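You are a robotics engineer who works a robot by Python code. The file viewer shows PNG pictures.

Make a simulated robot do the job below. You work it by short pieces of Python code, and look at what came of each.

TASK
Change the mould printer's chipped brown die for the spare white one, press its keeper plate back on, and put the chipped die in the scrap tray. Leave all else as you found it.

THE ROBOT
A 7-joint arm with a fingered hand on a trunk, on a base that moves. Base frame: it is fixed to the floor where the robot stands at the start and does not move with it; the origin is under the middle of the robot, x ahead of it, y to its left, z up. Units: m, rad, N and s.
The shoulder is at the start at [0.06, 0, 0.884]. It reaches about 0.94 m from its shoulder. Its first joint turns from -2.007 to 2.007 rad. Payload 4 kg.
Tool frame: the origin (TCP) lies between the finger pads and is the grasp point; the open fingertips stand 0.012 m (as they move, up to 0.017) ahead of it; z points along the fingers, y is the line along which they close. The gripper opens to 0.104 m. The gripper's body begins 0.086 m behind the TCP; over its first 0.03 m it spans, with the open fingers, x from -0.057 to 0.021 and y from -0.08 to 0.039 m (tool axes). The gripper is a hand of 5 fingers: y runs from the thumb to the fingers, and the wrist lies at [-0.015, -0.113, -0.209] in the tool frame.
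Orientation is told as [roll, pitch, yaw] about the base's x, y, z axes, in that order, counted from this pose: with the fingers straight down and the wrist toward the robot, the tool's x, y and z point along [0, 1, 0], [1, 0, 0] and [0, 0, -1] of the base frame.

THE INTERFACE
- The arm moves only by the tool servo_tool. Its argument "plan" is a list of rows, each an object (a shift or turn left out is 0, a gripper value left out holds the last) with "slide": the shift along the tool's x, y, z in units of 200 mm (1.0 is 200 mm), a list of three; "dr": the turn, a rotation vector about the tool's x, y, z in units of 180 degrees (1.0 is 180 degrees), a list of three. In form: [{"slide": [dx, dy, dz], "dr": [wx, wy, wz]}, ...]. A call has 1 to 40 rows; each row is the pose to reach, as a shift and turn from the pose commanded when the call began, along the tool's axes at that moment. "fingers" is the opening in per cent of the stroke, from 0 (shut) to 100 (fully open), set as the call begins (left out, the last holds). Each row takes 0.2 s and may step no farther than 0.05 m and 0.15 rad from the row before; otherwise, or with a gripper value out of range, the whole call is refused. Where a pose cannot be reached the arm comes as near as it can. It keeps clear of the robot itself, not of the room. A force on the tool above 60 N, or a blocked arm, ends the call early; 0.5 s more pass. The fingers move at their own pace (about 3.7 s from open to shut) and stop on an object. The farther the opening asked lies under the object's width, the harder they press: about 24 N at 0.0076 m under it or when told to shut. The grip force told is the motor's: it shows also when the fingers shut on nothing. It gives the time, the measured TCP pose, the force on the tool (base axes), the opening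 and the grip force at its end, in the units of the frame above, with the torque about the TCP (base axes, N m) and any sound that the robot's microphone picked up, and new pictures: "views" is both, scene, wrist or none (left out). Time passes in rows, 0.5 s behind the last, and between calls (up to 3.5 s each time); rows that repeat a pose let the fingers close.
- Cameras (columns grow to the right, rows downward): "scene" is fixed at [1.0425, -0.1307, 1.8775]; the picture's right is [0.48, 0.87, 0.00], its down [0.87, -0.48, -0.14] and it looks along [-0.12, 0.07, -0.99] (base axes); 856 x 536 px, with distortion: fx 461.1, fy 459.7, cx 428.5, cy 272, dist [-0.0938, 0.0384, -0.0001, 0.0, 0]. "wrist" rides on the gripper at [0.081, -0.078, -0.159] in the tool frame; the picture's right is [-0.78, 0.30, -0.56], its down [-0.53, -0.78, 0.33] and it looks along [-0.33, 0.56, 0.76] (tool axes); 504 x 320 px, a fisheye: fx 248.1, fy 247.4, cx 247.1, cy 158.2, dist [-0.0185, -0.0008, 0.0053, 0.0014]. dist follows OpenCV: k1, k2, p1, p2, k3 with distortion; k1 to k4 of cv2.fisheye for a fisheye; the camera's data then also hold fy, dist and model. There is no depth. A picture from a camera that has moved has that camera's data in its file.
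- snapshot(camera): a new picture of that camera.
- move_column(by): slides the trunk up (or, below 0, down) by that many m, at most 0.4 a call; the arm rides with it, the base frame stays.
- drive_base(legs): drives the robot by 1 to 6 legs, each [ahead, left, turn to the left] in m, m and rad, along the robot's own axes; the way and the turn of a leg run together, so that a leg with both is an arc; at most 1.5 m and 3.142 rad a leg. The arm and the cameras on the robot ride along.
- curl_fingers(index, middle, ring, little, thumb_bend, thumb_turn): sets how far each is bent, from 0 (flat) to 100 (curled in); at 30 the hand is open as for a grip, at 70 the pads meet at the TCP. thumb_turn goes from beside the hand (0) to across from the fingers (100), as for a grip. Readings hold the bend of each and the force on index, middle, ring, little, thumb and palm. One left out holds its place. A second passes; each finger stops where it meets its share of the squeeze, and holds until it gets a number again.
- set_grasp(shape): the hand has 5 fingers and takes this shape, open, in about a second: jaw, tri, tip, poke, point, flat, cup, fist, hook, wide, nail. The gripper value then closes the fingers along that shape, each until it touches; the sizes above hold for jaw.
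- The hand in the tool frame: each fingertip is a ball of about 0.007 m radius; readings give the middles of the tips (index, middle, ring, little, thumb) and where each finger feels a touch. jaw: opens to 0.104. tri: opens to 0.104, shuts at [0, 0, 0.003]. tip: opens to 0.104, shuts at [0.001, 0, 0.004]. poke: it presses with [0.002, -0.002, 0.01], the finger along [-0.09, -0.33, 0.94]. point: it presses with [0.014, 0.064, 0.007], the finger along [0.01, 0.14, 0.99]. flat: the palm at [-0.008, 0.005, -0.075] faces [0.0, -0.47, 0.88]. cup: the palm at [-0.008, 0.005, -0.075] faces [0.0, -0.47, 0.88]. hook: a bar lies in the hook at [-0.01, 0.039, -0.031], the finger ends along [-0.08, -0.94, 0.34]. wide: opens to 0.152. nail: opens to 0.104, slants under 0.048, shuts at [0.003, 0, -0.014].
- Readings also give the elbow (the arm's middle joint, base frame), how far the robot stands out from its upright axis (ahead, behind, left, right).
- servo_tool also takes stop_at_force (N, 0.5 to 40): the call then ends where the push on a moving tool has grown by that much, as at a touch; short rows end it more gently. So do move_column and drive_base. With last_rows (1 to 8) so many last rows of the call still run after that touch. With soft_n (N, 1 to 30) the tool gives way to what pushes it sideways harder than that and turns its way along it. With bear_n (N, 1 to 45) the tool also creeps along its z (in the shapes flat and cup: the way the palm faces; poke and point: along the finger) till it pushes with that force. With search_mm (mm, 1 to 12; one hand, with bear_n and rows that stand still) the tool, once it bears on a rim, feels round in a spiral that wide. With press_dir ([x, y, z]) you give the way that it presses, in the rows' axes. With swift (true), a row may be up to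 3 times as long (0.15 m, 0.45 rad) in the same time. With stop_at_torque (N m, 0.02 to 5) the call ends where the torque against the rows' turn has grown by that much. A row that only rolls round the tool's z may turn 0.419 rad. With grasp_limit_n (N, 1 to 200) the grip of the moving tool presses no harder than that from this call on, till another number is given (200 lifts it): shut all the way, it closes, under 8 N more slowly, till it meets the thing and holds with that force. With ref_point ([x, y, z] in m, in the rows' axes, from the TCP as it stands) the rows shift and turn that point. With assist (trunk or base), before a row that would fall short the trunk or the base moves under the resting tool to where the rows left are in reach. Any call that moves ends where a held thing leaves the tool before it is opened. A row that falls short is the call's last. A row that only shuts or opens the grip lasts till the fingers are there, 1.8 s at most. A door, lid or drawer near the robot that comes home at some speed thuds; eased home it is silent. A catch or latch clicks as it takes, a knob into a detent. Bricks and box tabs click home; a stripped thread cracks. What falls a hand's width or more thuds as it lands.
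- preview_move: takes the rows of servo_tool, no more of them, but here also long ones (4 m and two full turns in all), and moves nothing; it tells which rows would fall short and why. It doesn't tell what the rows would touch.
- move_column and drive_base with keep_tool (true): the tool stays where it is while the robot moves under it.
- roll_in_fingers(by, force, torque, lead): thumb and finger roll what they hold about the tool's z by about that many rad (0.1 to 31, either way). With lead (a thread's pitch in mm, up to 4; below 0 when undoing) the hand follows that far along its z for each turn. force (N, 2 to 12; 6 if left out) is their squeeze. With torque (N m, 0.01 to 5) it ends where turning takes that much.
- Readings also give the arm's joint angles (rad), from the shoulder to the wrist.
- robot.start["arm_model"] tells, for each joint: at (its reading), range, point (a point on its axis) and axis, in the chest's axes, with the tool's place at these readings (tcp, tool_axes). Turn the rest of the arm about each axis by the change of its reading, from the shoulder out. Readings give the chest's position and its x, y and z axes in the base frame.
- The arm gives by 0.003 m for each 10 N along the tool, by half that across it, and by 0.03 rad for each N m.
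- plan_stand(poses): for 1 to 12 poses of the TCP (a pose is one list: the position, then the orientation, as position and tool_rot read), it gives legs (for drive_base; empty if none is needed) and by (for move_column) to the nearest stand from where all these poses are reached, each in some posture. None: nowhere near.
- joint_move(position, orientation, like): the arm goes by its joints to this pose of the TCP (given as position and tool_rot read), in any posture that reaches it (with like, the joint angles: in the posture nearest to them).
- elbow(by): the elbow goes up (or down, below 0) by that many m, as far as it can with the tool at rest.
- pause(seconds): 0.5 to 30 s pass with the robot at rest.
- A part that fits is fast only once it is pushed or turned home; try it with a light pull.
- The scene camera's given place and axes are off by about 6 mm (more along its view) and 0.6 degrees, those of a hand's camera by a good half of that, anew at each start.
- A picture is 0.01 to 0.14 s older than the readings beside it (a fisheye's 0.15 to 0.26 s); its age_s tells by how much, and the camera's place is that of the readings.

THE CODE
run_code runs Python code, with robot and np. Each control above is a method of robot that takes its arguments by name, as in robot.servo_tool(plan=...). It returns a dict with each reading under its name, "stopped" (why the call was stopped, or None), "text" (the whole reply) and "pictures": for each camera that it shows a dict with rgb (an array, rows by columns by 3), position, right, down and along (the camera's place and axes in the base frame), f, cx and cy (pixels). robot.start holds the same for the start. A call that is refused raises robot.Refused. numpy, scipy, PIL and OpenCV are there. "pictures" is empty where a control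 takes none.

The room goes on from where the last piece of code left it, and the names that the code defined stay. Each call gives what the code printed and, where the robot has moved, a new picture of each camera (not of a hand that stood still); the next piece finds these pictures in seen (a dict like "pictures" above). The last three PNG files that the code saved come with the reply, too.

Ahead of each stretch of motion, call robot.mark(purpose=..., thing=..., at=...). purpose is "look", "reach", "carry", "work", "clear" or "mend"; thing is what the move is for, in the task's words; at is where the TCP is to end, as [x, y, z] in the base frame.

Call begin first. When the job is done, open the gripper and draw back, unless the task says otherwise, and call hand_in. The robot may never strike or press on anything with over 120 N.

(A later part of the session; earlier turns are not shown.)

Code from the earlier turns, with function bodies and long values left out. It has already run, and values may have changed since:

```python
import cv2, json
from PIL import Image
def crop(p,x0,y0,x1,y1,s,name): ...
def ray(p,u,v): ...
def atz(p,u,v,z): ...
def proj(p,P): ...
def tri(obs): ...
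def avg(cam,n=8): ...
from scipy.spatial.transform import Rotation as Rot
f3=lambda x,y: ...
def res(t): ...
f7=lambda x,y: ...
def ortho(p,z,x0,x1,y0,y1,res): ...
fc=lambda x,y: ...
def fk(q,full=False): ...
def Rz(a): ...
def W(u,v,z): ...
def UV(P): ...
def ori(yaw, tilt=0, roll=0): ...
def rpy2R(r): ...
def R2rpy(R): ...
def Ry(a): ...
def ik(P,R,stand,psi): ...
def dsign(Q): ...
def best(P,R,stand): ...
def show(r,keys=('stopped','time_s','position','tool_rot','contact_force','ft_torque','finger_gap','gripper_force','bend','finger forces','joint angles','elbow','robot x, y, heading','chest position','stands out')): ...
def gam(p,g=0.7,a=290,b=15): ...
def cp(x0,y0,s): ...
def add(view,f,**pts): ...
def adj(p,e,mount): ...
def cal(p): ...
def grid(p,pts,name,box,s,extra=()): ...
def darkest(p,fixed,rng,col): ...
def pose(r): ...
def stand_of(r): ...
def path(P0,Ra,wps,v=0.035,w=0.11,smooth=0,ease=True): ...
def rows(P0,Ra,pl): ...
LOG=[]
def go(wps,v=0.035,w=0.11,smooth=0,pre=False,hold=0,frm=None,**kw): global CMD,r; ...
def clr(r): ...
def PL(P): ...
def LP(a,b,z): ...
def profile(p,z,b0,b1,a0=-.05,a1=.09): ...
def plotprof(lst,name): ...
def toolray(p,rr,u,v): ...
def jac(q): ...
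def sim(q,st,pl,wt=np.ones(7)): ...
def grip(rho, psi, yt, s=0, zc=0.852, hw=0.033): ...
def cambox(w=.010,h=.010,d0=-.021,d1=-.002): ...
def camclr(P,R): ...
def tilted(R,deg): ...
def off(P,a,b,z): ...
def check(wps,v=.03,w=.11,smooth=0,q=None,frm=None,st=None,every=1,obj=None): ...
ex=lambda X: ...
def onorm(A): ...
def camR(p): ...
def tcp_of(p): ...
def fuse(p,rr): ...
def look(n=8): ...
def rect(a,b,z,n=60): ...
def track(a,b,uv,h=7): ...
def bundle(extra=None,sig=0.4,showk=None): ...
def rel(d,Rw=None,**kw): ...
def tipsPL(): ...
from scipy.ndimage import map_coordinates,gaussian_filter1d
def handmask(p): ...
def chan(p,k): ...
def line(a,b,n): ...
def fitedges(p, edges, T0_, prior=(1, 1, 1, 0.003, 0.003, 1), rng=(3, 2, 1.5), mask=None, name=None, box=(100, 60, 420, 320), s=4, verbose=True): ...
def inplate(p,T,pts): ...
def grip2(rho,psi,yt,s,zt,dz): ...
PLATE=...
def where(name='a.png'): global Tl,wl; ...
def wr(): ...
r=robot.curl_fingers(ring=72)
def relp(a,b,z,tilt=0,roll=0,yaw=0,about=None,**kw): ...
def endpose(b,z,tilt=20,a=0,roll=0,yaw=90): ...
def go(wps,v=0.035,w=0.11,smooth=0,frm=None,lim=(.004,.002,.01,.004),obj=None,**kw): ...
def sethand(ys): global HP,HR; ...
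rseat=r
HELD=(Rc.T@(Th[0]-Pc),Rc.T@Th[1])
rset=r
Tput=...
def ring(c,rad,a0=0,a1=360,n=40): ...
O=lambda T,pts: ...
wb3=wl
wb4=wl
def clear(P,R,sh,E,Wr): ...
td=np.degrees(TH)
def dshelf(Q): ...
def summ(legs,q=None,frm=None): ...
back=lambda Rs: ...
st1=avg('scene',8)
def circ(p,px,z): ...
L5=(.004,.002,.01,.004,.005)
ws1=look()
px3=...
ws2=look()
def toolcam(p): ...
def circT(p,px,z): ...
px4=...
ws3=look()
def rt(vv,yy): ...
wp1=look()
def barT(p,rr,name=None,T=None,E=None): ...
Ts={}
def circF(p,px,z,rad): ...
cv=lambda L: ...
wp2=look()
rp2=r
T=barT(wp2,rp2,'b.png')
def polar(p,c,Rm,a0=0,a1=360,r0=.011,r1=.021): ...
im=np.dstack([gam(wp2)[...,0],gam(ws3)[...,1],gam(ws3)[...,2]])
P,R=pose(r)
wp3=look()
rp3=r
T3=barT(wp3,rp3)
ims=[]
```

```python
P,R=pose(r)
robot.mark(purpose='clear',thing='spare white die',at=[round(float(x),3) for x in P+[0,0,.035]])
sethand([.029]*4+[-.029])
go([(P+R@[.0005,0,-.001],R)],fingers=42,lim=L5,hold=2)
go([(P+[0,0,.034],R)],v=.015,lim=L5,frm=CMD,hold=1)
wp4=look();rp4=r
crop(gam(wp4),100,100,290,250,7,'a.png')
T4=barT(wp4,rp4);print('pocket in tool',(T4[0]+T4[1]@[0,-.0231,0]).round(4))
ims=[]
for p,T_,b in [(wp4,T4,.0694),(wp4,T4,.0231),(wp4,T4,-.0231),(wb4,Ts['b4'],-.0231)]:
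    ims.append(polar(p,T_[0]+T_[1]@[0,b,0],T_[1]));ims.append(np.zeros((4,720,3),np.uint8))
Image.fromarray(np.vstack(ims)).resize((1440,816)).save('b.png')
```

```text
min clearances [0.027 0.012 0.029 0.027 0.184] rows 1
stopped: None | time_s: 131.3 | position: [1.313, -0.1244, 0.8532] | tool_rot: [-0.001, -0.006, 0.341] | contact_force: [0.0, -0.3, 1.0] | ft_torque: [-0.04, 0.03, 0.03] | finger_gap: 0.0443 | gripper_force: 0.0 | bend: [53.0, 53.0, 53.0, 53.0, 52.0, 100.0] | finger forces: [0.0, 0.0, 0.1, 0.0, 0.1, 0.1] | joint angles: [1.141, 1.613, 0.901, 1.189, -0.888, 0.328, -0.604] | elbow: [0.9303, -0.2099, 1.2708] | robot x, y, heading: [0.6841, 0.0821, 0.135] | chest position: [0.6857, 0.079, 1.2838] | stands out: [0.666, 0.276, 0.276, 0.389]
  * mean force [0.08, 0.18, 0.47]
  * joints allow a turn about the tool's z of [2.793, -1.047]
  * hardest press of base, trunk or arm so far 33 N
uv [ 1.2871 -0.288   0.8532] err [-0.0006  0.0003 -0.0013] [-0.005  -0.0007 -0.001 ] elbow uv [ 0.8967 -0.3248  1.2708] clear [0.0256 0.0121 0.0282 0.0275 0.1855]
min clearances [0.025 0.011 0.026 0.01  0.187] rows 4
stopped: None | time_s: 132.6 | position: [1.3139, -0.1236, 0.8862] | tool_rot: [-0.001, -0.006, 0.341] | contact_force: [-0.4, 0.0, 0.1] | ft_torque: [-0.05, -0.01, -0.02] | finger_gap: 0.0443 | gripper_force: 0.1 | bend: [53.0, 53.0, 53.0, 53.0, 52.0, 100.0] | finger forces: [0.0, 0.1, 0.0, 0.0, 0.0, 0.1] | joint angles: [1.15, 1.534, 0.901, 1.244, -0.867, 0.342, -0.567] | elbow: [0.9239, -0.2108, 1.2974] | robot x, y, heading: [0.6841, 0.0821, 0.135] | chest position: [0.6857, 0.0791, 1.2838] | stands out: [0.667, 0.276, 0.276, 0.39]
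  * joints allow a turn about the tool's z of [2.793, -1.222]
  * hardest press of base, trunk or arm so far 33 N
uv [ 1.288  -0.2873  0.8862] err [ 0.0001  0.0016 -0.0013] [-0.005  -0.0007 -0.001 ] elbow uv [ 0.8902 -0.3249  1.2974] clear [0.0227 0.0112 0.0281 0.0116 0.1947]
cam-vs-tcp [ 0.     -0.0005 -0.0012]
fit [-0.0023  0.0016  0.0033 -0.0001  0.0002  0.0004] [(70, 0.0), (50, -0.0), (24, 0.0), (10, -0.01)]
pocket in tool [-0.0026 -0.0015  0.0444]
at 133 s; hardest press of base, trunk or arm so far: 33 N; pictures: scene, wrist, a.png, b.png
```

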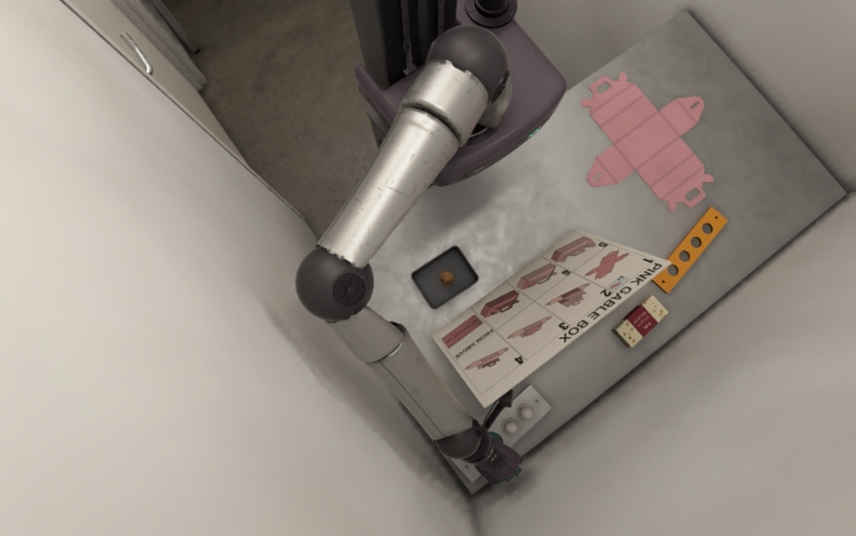

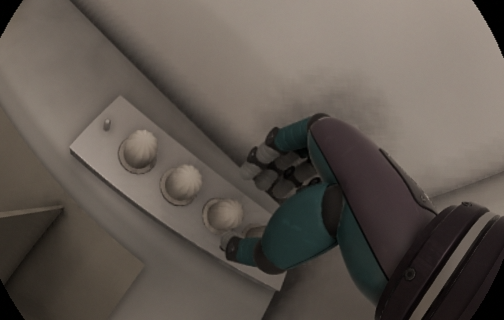

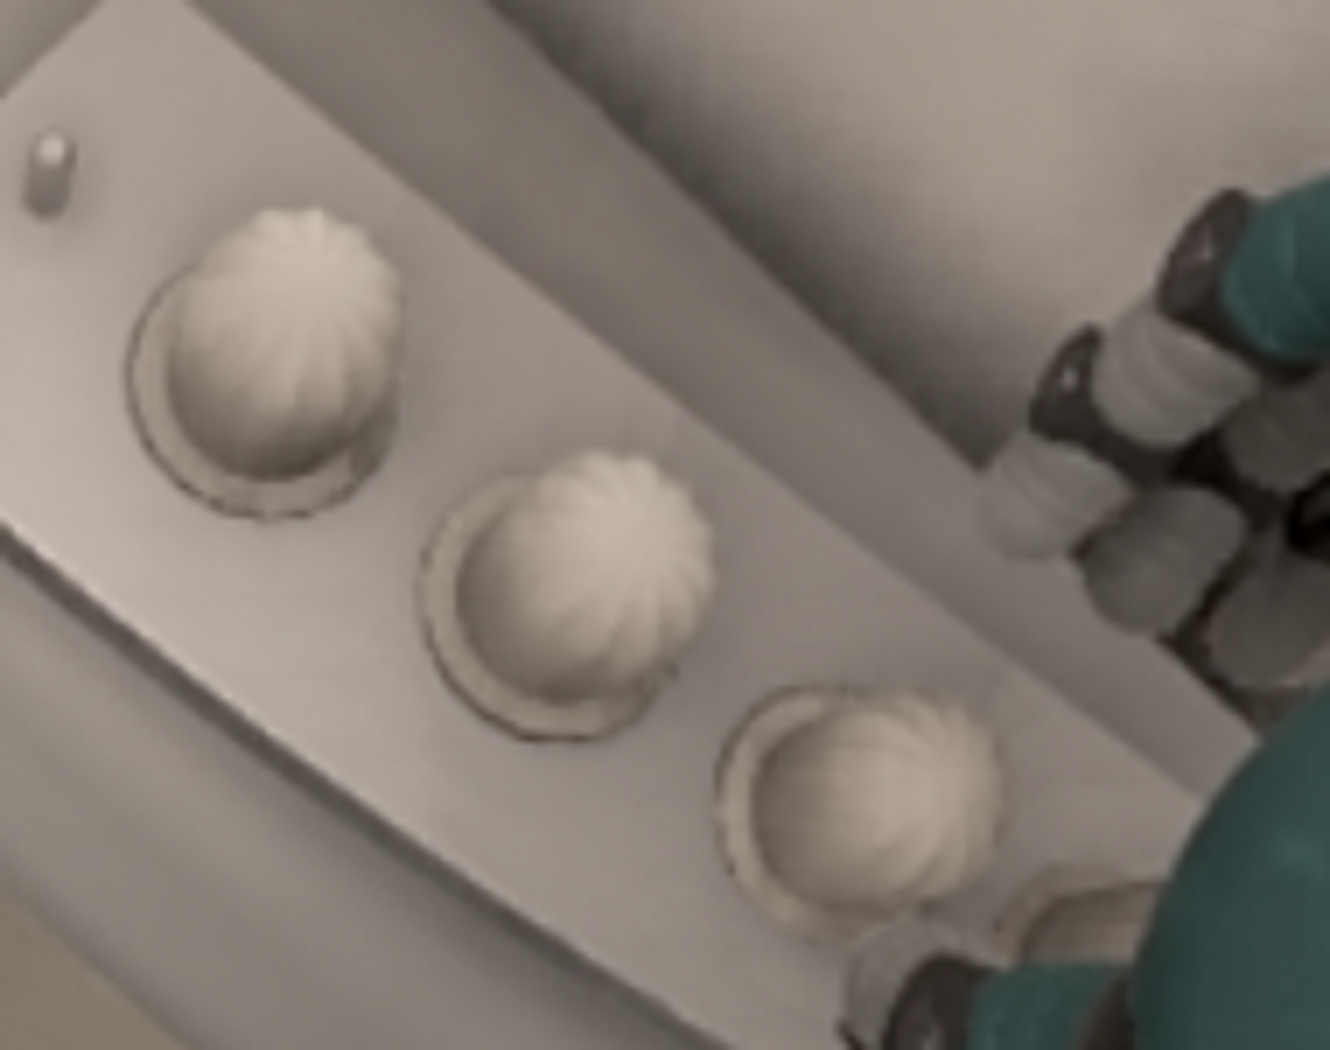

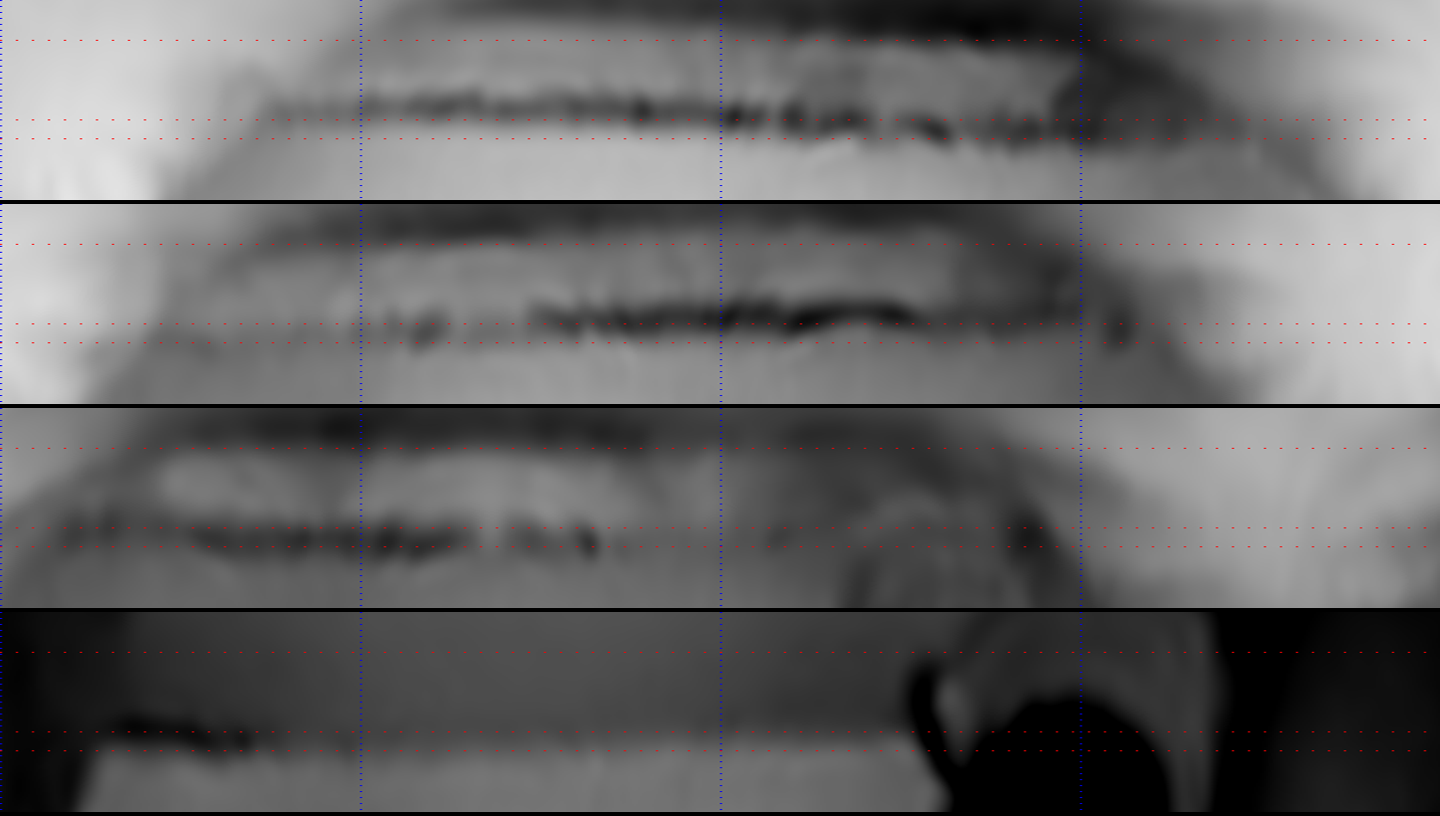

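```python
q=toolcam(wp4);pts=[]
for b in (.0694,.0231,-.0231):
    for h,rad in [(0,.017),(.02,.013),(.027,.011),(.033,.002)]:
        pts.append(T4[0]+ring([.0004,b,h],rad,n=25)[0]@T4[1].T)
grid(q,np.vstack(pts),'a.png',(105,115,265,245),9)
P,R=pose(r);Pset,Rset=pose(rset);print(UV(Pset),HELD,Tput, rset['finger_gap'],rset['fingertips'])
print(rseat['position'],rseat['tool_rot'],rseat['finger_gap'],rseat['fingertips'])
for x in LOG[-32:-14]: print(x['time_s'],x['position'],x['tool_rot'],x['contact_force'],x['finger_gap'],x['gripper_force'],x['finger forces'],x.get('sound',''),[k for k in x if 'sound' in k or 'heard' in k])
sethand([.04]*4+[-.04])
lp=[(off(P,-.003,0,.022),tilted(R,6)),(W(1.272,-.28,.975),ori(td+9,8)),(W(1.262,-.1,1.005),ori(td+9,7)),(W(1.25,.28,1.0),ori(td+12,5,2)),(Pset+[0,0,.08],Rset),(Pset+[0,0,.025],Rset)]
check(lp,v=.035,w=.06,smooth=1.3);
```

```text
[1.22   0.3466 0.8328] (array([ 0.0007, -0.0017,  0.0002]), array([[-0.052 ,  0.9975,  0.0478],
       [ 0.9985,  0.051 ,  0.0221],
       [ 0.0196,  0.0488, -0.9986]])) (array([1.1653, 0.4982, 0.8317]), array([[ 0.9491, -0.3148, -0.    ],
       [ 0.3148,  0.9491, -0.    ],
       [ 0.    ,  0.    ,  1.    ]])) 0.0414 [[0.0061, 0.0318, 0.0044], [-0.0099, 0.0297, 0.0042], [-0.0287, 0.0297, 0.0006], [-0.0413, 0.0268, -0.0124], [0.0002, -0.0299, 0.0028]]
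[1.3122, -0.1054, 0.8516] [0.051, -0.002, 0.284] 0.0429 [[0.0057, 0.0301, 0.0044], [-0.0116, 0.0301, 0.003], [-0.0281, 0.0296, -0.0004], [-0.0413, 0.0268, -0.0124], [-0.0001, -0.0307, 0.003]]
59.1 [1.2801, 0.0761, 0.8654] [0.05, 0.349, 1.8] [-0.4, -0.1, 0.5] 0.078 0.1 [0.2, 0.0, 0.1, 0.0, 0.0, 0.0]  []
61.2 [1.2816, 0.0635, 0.8628] [0.047, 0.338, 1.805] [-3.4, 12.4, -1.6] 0.0792 0.1 [5.6, 5.1, 1.9, 0.1, 0.0, 0.0]  []
64.4 [1.2992, -0.0232, 0.8635] [0.027, 0.336, 1.8] [-4.5, 10.2, -1.9] 0.0781 0.1 [5.2, 5.6, 0.6, 0.1, 0.0, 0.0]  ['heard']
69.1 [1.3048, -0.1022, 0.8727] [0.067, -0.001, 0.272] [-0.2, -0.9, -0.5] 0.0967 0.0 [0.0, 0.0, 0.0, 0.0, 0.0, 0.0]  ['heard']
70.6 [1.3069, -0.1031, 0.8498] [0.08, 0.0, 0.274] [-0.3, 0.0, -0.9] 0.0967 0.0 [0.1, 0.0, 0.0, 0.0, 0.0, 0.1]  []
72.7 [1.2845, -0.1067, 0.8519] [0.081, -0.005, 0.275] [11.2, 2.8, -1.3] 0.0959 0.2 [5.6, 4.4, 2.3, 0.0, 0.1, 0.1]  []
74.8 [1.3116, -0.105, 0.8506] [0.07, 0.001, 0.287] [-0.2, -0.9, 0.9] 0.0593 0.1 [0.1, 0.1, 0.1, 0.0, 0.1, 0.0]  []
76.1 [1.3105, -0.1053, 0.8529] [0.069, -0.003, 0.284] [1.5, 0.9, -0.1] 0.0499 4.8 [2.4, 3.3, 0.8, 0.0, 4.3, 0.0]  []
77.1 [1.3112, -0.1052, 0.8543] [0.071, -0.001, 0.282] [1.1, 1.0, -0.6] 0.0481 3.0 [1.5, 0.6, 0.4, 0.0, 1.4, 0.0]  []
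78.4 [1.3127, -0.1065, 0.8505] [0.053, -0.003, 0.279] [-1.0, 0.4, 9.2] 0.0486 2.3 [1.4, 5.0, 0.3, 0.0, 4.9, 0.1]  []
79.6 [1.3122, -0.1054, 0.8516] [0.051, -0.002, 0.284] [-2.3, 0.3, 9.2] 0.0429 23.9 [11.5, 9.8, 2.9, 0.0, 24.6, 0.0]  []
81.2 [1.3106, -0.1047, 0.8616] [0.054, 0.005, 0.282] [-0.7, -0.3, -1.0] 0.0412 23.8 [12.4, 6.4, 3.2, 0.0, 22.3, 0.1]  ['heard']
83.0 [1.3099, -0.1057, 0.8869] [0.052, 0.004, 0.283] [0.0, -1.2, -1.5] 0.0412 23.7 [12.5, 6.6, 3.4, 0.0, 22.6, 0.0]  []
89.1 [1.1665, 0.4964, 0.8471] [0.05, 0.0, 0.354] [0.8, 0.4, -1.3] 0.0412 24.0 [12.5, 6.6, 3.4, 0.0, 22.4, 0.1]  []
90.9 [1.1669, 0.4968, 0.8328] [0.05, -0.002, 0.354] [0.9, 0.3, 0.9] 0.0414 23.9 [12.4, 9.0, 3.9, 0.1, 23.9, 0.0]  []
93.0 [1.1679, 0.4959, 0.8354] [0.051, 0.003, 0.352] [-0.3, 0.0, 0.6] 0.0666 0.1 [0.1, 0.0, 0.0, 0.0, 0.1, 0.1]  []
99.2 [1.3169, -0.1242, 0.8822] [0.003, -0.001, 0.24] [0.7, -0.5, 0.0] 0.047 0.0 [0.0, 0.0, 0.1, 0.0, 0.0, 0.0]  []
101.0 [1.3134, -0.1252, 0.853] [-0.002, -0.003, 0.34] [0.9, -0.5, -0.2] 0.0391 0.0 [0.0, 0.0, 0.0, 0.0, 0.1, 0.0]  []
0 [ 1.287 -0.287  0.892] E [ 0.899 -0.323  1.307] clr [0.024 0.006 0.03  0.01  0.2  ] [ 1.13  1.51  0.88  1.25 -0.86  0.37 -0.54]  
1 [ 1.284 -0.287  0.91 ] E [ 0.906 -0.317  1.329] clr [0.029 0.007 0.036 0.004 0.208] [ 1.11  1.44  0.86  1.26 -0.85  0.42 -0.48]  
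2 [ 1.28  -0.284  0.934] E [ 0.908 -0.311  1.355] clr [0.033 0.01  0.042 0.019 0.218] [ 1.1   1.37  0.84  1.3  -0.84  0.45 -0.42]  
3 [ 1.275 -0.273  0.959] E [ 0.908 -0.303  1.385] clr [0.035 0.015 0.05  0.037 0.229] [ 1.08  1.28  0.82  1.37 -0.83  0.45 -0.34]  
4 [ 1.271 -0.252  0.977] E [ 0.912 -0.29   1.411] clr [0.034 0.019 0.063 0.052 0.236] [ 1.06  1.2   0.79  1.44 -0.83  0.42 -0.25]  
5 [ 1.269 -0.221  0.985] E [ 0.921 -0.273  1.433] clr [0.036 0.021 0.08  0.055 0.24 ] [ 1.    1.13  0.74  1.53 -0.84  0.36 -0.15]  
6 [ 1.267 -0.187  0.99 ] E [ 0.934 -0.251  1.454] clr [0.038 0.023 0.102 0.056 0.242] [ 0.93  1.06  0.69  1.6  -0.84  0.29 -0.04]  
7 [ 1.265 -0.153  0.996] E [ 0.948 -0.224  1.474] clr [0.039 0.025 0.129 0.058 0.246] [ 0.84  1.    0.62  1.67 -0.84  0.23  0.07]  
8 [ 1.263 -0.119  1.001] E [ 0.961 -0.193  1.492] clr [0.039 0.027 0.16  0.059 0.25 ] [ 0.73  0.93  0.54  1.72 -0.84  0.17  0.17]  
9 [ 1.262 -0.085  1.004] E [ 0.974 -0.158  1.506] clr [0.04  0.029 0.195 0.06  0.255] [ 0.6   0.88  0.45  1.76 -0.82  0.12  0.26]  
10 [ 1.26  -0.051  1.004] E [ 0.985 -0.122  1.516] clr [0.039 0.03  0.231 0.059 0.261] [ 0.46  0.85  0.36  1.79 -0.8   0.07  0.35]  
11 [ 1.259 -0.016  1.004] E [ 0.994 -0.084  1.522] clr [0.037 0.031 0.269 0.058 0.265] [ 0.31  0.82  0.27  1.82 -0.76  0.02  0.42]  
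12 [1.258 0.018 1.003] E [ 0.999 -0.047  1.526] clr [0.036 0.032 0.306 0.056 0.266] [ 0.16  0.81  0.18  1.83 -0.71 -0.01  0.47]  
13 [1.257 0.053 1.003] E [ 1.001 -0.012  1.527] clr [0.035 0.033 0.341 0.055 0.266] [ 0.03  0.8   0.1   1.83 -0.66 -0.02  0.52]  
14 [1.256 0.087 1.003] E [1.    0.021 1.527] clr [0.033 0.034 0.346 0.053 0.265] [-0.11  0.8   0.04  1.82 -0.6  -0.03  0.56]  
15 [1.255 0.122 1.002] E [0.997 0.051 1.525] clr [0.032 0.035 0.346 0.052 0.262] [-0.23  0.81 -0.02  1.81 -0.55 -0.02  0.6 ]  
16 [1.254 0.156 1.002] E [0.992 0.08  1.521] clr [0.03  0.037 0.346 0.051 0.259] [-0.34  0.83 -0.06  1.78 -0.51 -0.01  0.64]  
17 [1.253 0.19  1.001] E [0.986 0.105 1.516] clr [0.03  0.038 0.346 0.062 0.255] [-0.44  0.84 -0.1   1.75 -0.47  0.01  0.68]  
18 [1.252 0.225 1.001] E [0.979 0.129 1.511] clr [0.043 0.039 0.346 0.085 0.25 ] [-0.53  0.87 -0.13  1.7  -0.44  0.04  0.71]  
19 [1.25  0.257 0.997] E [0.972 0.152 1.502] clr [0.062 0.041 0.346 0.109 0.243] [-0.62  0.9  -0.17  1.66 -0.41  0.06  0.75]  
20 [1.245 0.285 0.984] E [0.964 0.18  1.488] clr [0.077 0.046 0.346 0.129 0.232] [-0.71  0.95 -0.22  1.62 -0.37  0.04  0.8 ]  
21 [1.237 0.308 0.963] E [0.954 0.211 1.467] clr [0.088 0.054 0.346 0.147 0.216] [-0.81  1.02 -0.3   1.6  -0.33 -0.01  0.86]  
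22 [1.229 0.327 0.936] E [0.94  0.242 1.44 ] clr [0.099 0.064 0.346 0.164 0.198] [-0.91  1.11 -0.37  1.57 -0.27 -0.07  0.9 ]  
23 [1.223 0.34  0.907] E [0.931 0.264 1.41 ] clr [0.109 0.07  0.346 0.177 0.183] [-0.98  1.2  -0.42  1.54 -0.21 -0.11  0.94]  
24 [1.22  0.347 0.875] E [0.927 0.28  1.378] clr [0.11  0.073 0.346 0.185 0.17 ] [-1.01  1.3  -0.45  1.49 -0.17 -0.14  0.96]  
25 [1.22  0.347 0.858] E [0.929 0.284 1.362] clr [0.108 0.073 0.346 0.187 0.164] [-1.01  1.35 -0.45  1.46 -0.15 -0.16  0.97]
at 133 s; hardest press of base, trunk or arm so far: 33 N; pictures: a.png
```

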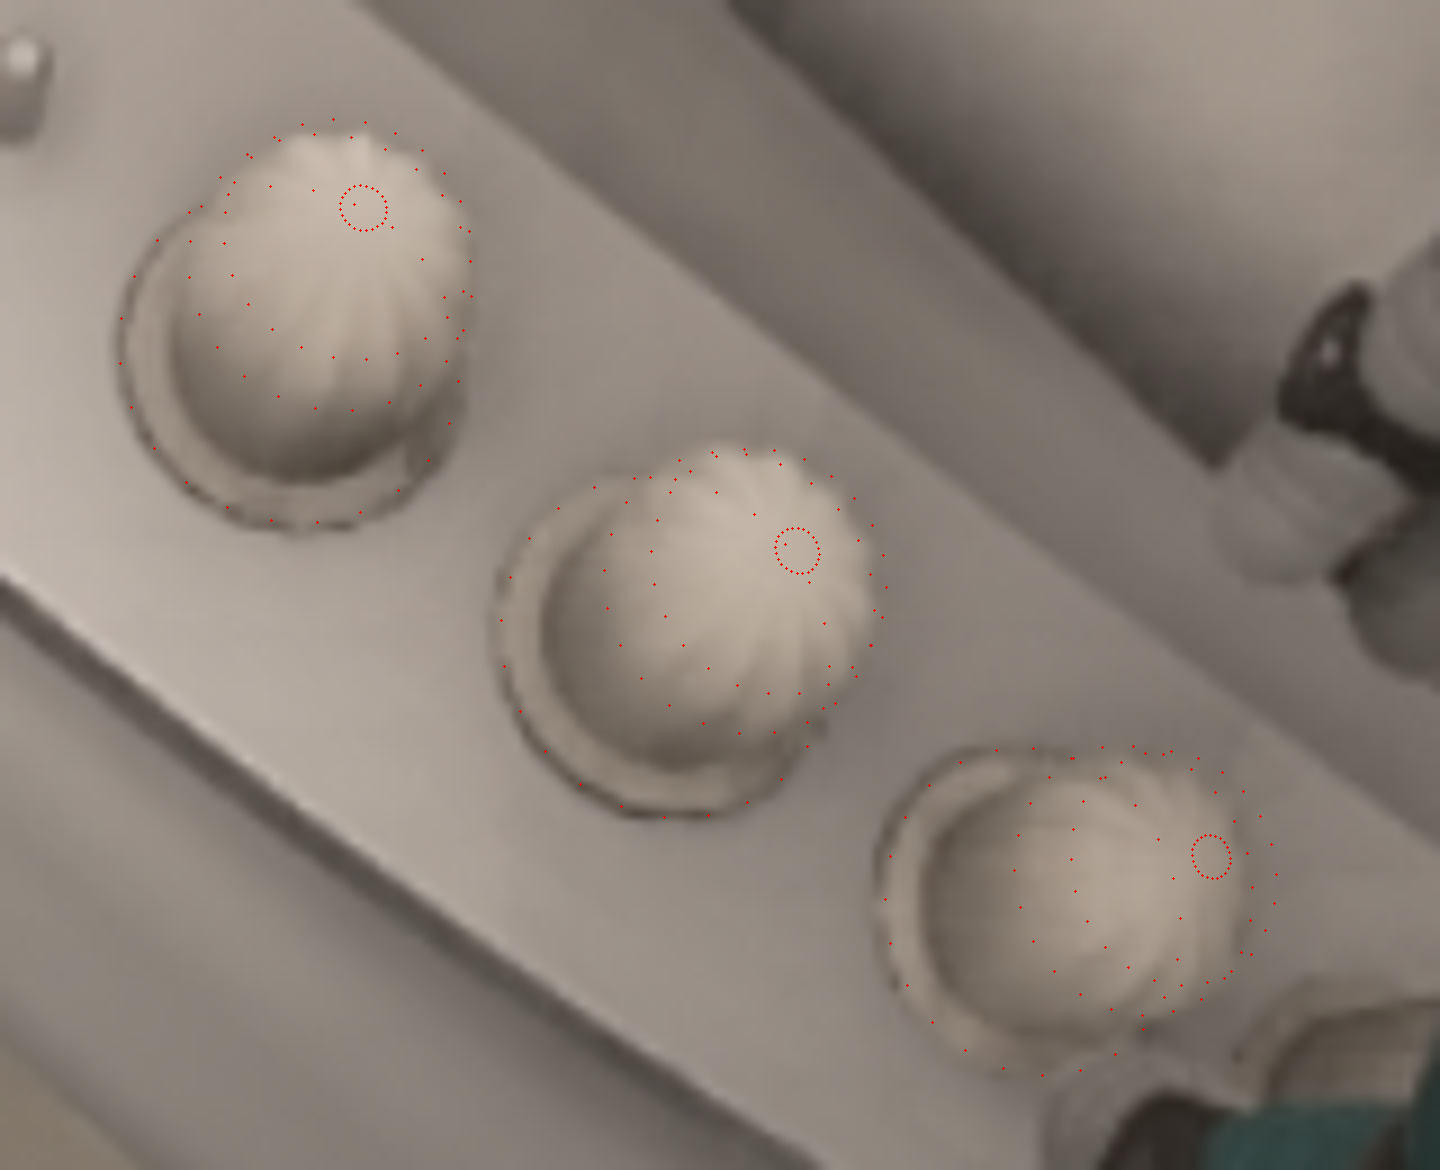

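```python
wp4=look(24)
def ortho(p,c,half=.04,n=640):
    q=toolcam(p);g=np.linspace(-half,half,n);X,Y=np.meshgrid(-g,-g)
    Q=c+np.stack([X,Y,0*X],-1);uv=proj(q,Q.reshape(-1,3));I=p['f64'].mean(2)
    im=map_coordinates(I,[uv[:,1],uv[:,0]],order=3).reshape(n,n);lo,hi=np.percentile(im[160:480,160:480],[1,99.9])
    im=np.clip((im-lo)/(hi-lo)*230+20,0,255).astype(np.uint8);im=np.ascontiguousarray(np.dstack([im]*3))
    for rad,cc in [(.017,(0,0)),(.013,(0,0)),(.014,(.012,-.011))]:
        for a in np.radians(np.arange(0,360,6)): cv2.circle(im,(int(n/2+(cc[0]+rad*np.cos(a))/half*n/2),int(n/2+(cc[1]+rad*np.sin(a))/half*n/2)),1,(255,0,0),-1)
    return im
c1=circT(ws1,px3,.046);print(c1)
c1=np.r_[circF(ws1,px3,.046,.0171)[0],.046]
c4=T4[0]+T4[1]@[.0004,-.0226,0]
c2=np.r_[circF(ws2,px4,.014,.0171)[0],.014]
c3=T3[0]+T3[1]@[.0004,-.0226,0]
Image.fromarray(np.vstack([np.hstack([ortho(ws1,c1),ortho(wp4,c4)]),np.hstack([ortho(ws2,c2),ortho(wp3,c3)])])).save('a.png')
```

```text
cam-vs-tcp [ 0.     -0.0005 -0.0012]
(array([-0.0024, -0.0001,  0.046 ]), np.float64(0.01692366219456473), np.float64(0.0004676435036685689))
at 133 s; hardest press of base, trunk or arm so far: 33 N; pictures: a.png
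```

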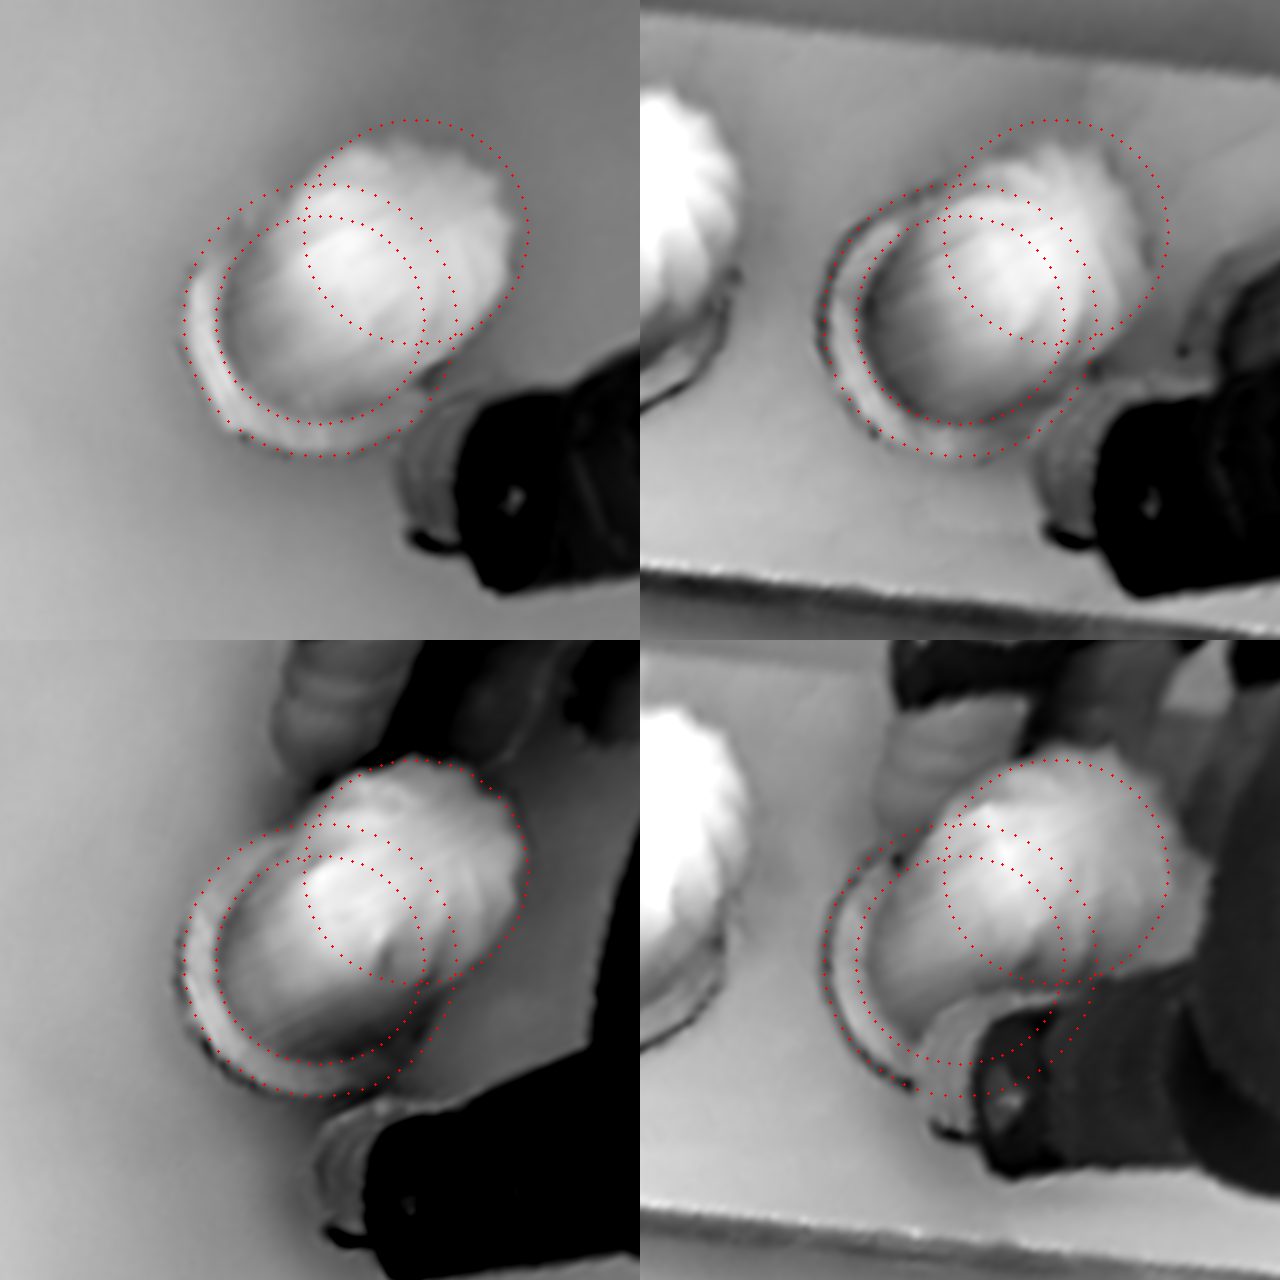

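```python
def orthoC(p,c,half=.032,n=640):
    q=toolcam(p);g=np.linspace(-half,half,n);X,Y=np.meshgrid(-g,-g)
    Q=c+np.stack([X,Y,0*X],-1);uv=proj(q,Q.reshape(-1,3))
    return np.dstack([map_coordinates(p['f64'][...,k],[uv[:,1],uv[:,0]],order=3).reshape(n,n) for k in range(3)])
from scipy.ndimage import gaussian_gradient_magnitude as ggm
A=orthoC(ws1,c1);B=orthoC(wp4,c4)
ga=ggm(np.log(A.mean(2)),2.5);gb=ggm(np.log(B.mean(2)),2.5)
f=lambda g:np.clip(g/0.012*255,0,255).astype(np.uint8)
ov=np.dstack([f(ga),f(gb),f(gb)])
ch=lambda A:np.dstack([np.clip(((A[...,0]/A[...,2])-np.median(A[...,0]/A[...,2]))*1500+100,0,255).astype(np.uint8)]*3)
Image.fromarray(np.vstack([np.hstack([np.dstack([f(ga)]*3),np.dstack([f(gb)]*3)]),np.hstack([ov,ch(B)])])).save('a.png')
```

```text
at 133 s; hardest press of base, trunk or arm so far: 33 N; pictures: a.png
```

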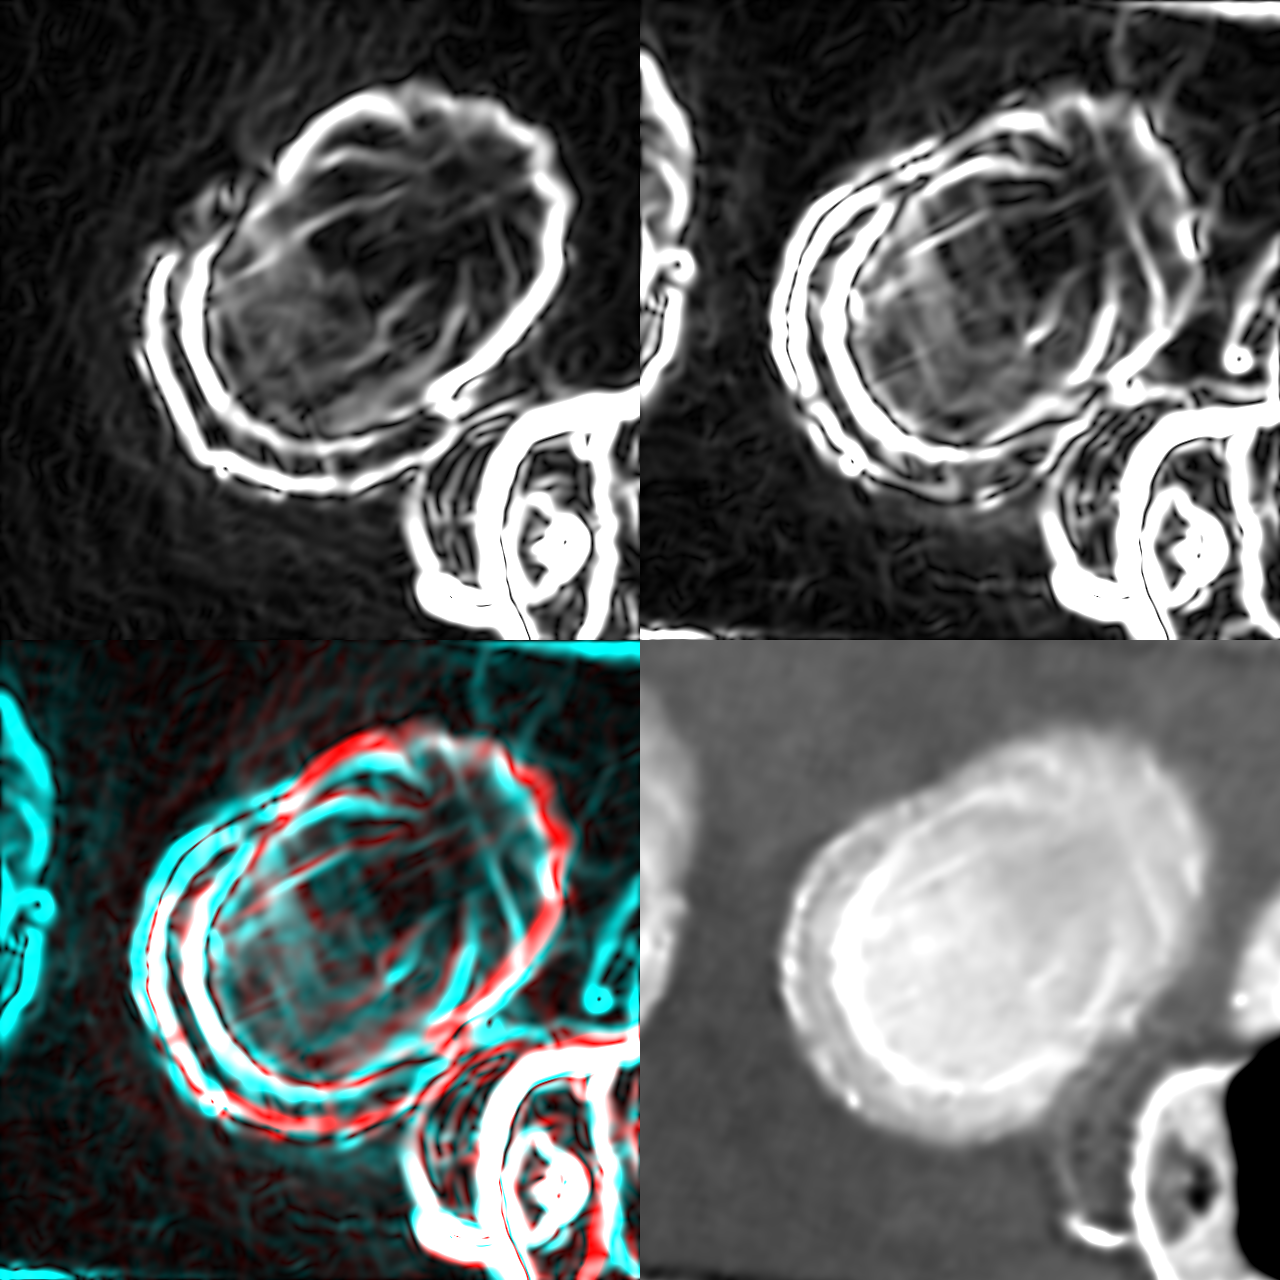

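```python
from scipy.ndimage import gaussian_filter as gf
def sil(A):
    C=gf(A[...,0]/A[...,2],2);cx,cy=360,285;out=[]
    for a in np.radians(np.arange(0,360,3)):
        t=np.arange(110,270);g=gaussian_filter1d(map_coordinates(C,[cy-t*np.sin(a),cx+t*np.cos(a)],order=1),1)
        bg=np.median(g[-25:]) ;k=np.where(g>np.median(C)+.04)[0];k=k[0]+np.argmax(np.r_[np.diff(k)>1,True]) if len(k) else 0
        out.append((cx+t[k]*np.cos(a),cy-t[k]*np.sin(a)))
    return np.array(out)
ia,ib=np.ascontiguousarray(ch(A)),np.ascontiguousarray(ch(B))
for im in (ia,ib):
    for S_,col in ((sil(A),(255,0,0)),(sil(B),(0,0,255))):
        for x,y in S_: cv2.circle(im,(int(x),int(y)),2,col,-1)
Image.fromarray(np.hstack([ia,ib])).save('a.png')
```

```text
at 133 s; hardest press of base, trunk or arm so far: 33 N; pictures: a.png
```

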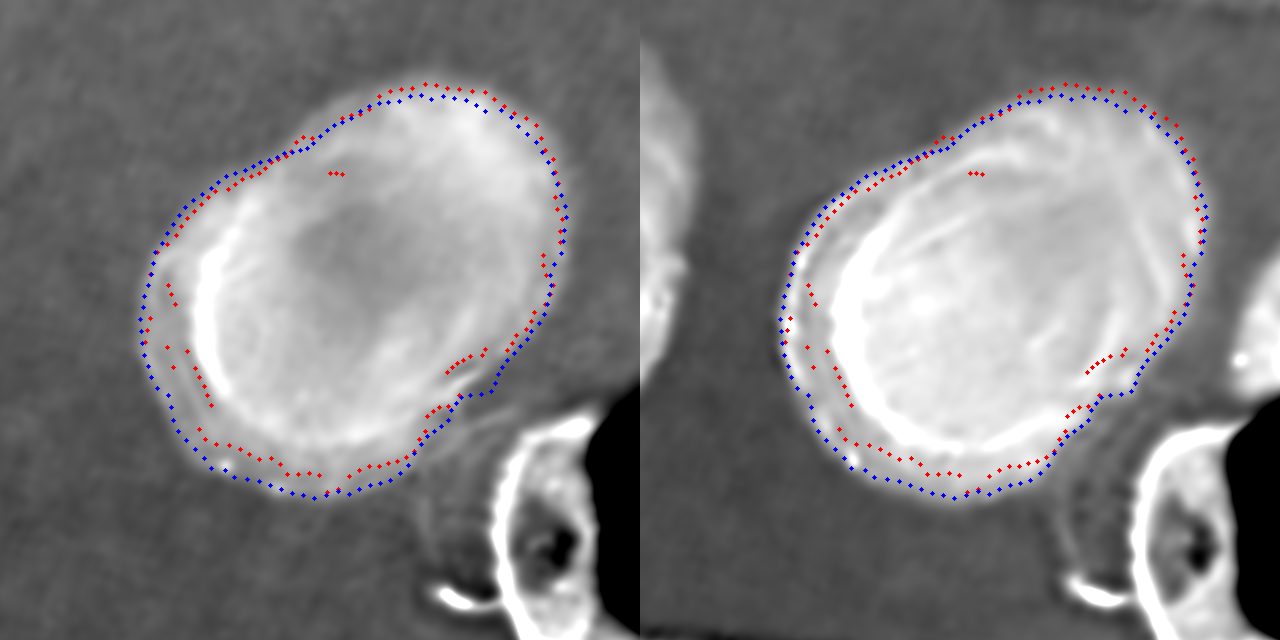

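```python
sethand([.034]*4+[-.034])
lp=[(off(P,-.001,-.002,.02),tilted(R,6.5)),(W(1.272,-.28,.975),ori(td+9,8)),(W(1.262,-.1,1.005),ori(td+9,7)),(W(1.25,.28,1.0),ori(td+12,5,2)),(Pset+[0,0,.08],Rset),(Pset+[0,0,.028],Rset)]
robot.mark(purpose='reach',thing='keeper plate',at=[round(float(x),3) for x in Pset])
go(lp,v=.035,w=.06,smooth=1.2,lim=L5,fingers=52,hold=1)
wq1=look();rq1=r;sq1=avg('scene',24)
P,R=pose(r)
Tq=fitedges(toolcam(wq1),PLATE,(R.T@(Tput[0]-P),R.T@Tput[1]),mask=handmask(cal(wq1)),name='a.png',box=(60,70,320,310))
print('plate in tool',Tq[0].round(4),'world',(P+R@Tq[0]).round(4),np.degrees(Rot.from_matrix(R@Tq[1]).as_rotvec()).round(2))
crop(np.hstack([gam(sq1)[380:490,445:560],gam(st1)[380:490,445:560]]),0,0,230,110,8,'b.png')
```

```text
min clearances [0.024 0.008 0.03  0.008 0.165] rows 26
stopped: None | time_s: 139.1 | position: [1.1681, 0.4981, 0.8627] | tool_rot: [0.052, 0.003, 0.349] | contact_force: [-0.1, -0.4, -0.2] | ft_torque: [-0.01, 0.02, -0.03] | finger_gap: 0.0528 | gripper_force: 0.0 | bend: [49.0, 49.0, 49.0, 49.0, 51.0, 100.0] | finger forces: [0.0, 0.0, 0.1, 0.1, 0.1, 0.0] | joint angles: [-1.007, 1.328, -0.457, 1.466, -0.23, -0.152, 1.047] | elbow: [0.8853, 0.3961, 1.3695] | robot x, y, heading: [0.6841, 0.0821, 0.135] | chest position: [0.6841, 0.0822, 1.2827] | stands out: [0.607, 0.276, 0.378, 0.276]
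  * joints allow a turn about the tool's z of [1.92, -2.443]
  * hardest press of base, trunk or arm so far 33 N
uv [1.2213 0.3478 0.8627] err [0.0012 0.0013 0.0019] [ 0.0002  0.0054 -0.005 ] elbow uv [0.928  0.282  1.3695] clear [0.1093 0.0744 0.3491 0.1879 0.1675]
cam-vs-tcp [ 0.0005 -0.0014 -0.0009]
fit [-0.1408 -0.4434  0.1856 -0.      0.      0.2257] [(3, -0.07), (7, -0.01), None, None]
plate in tool [-0.4294 -0.1565 -0.1767] world [1.1713 0.0331 1.0173] [ 0.   -0.   31.28]
at 139 s; hardest press of base, trunk or arm so far: 33 N; pictures: scene, wrist, a.png, b.png
```

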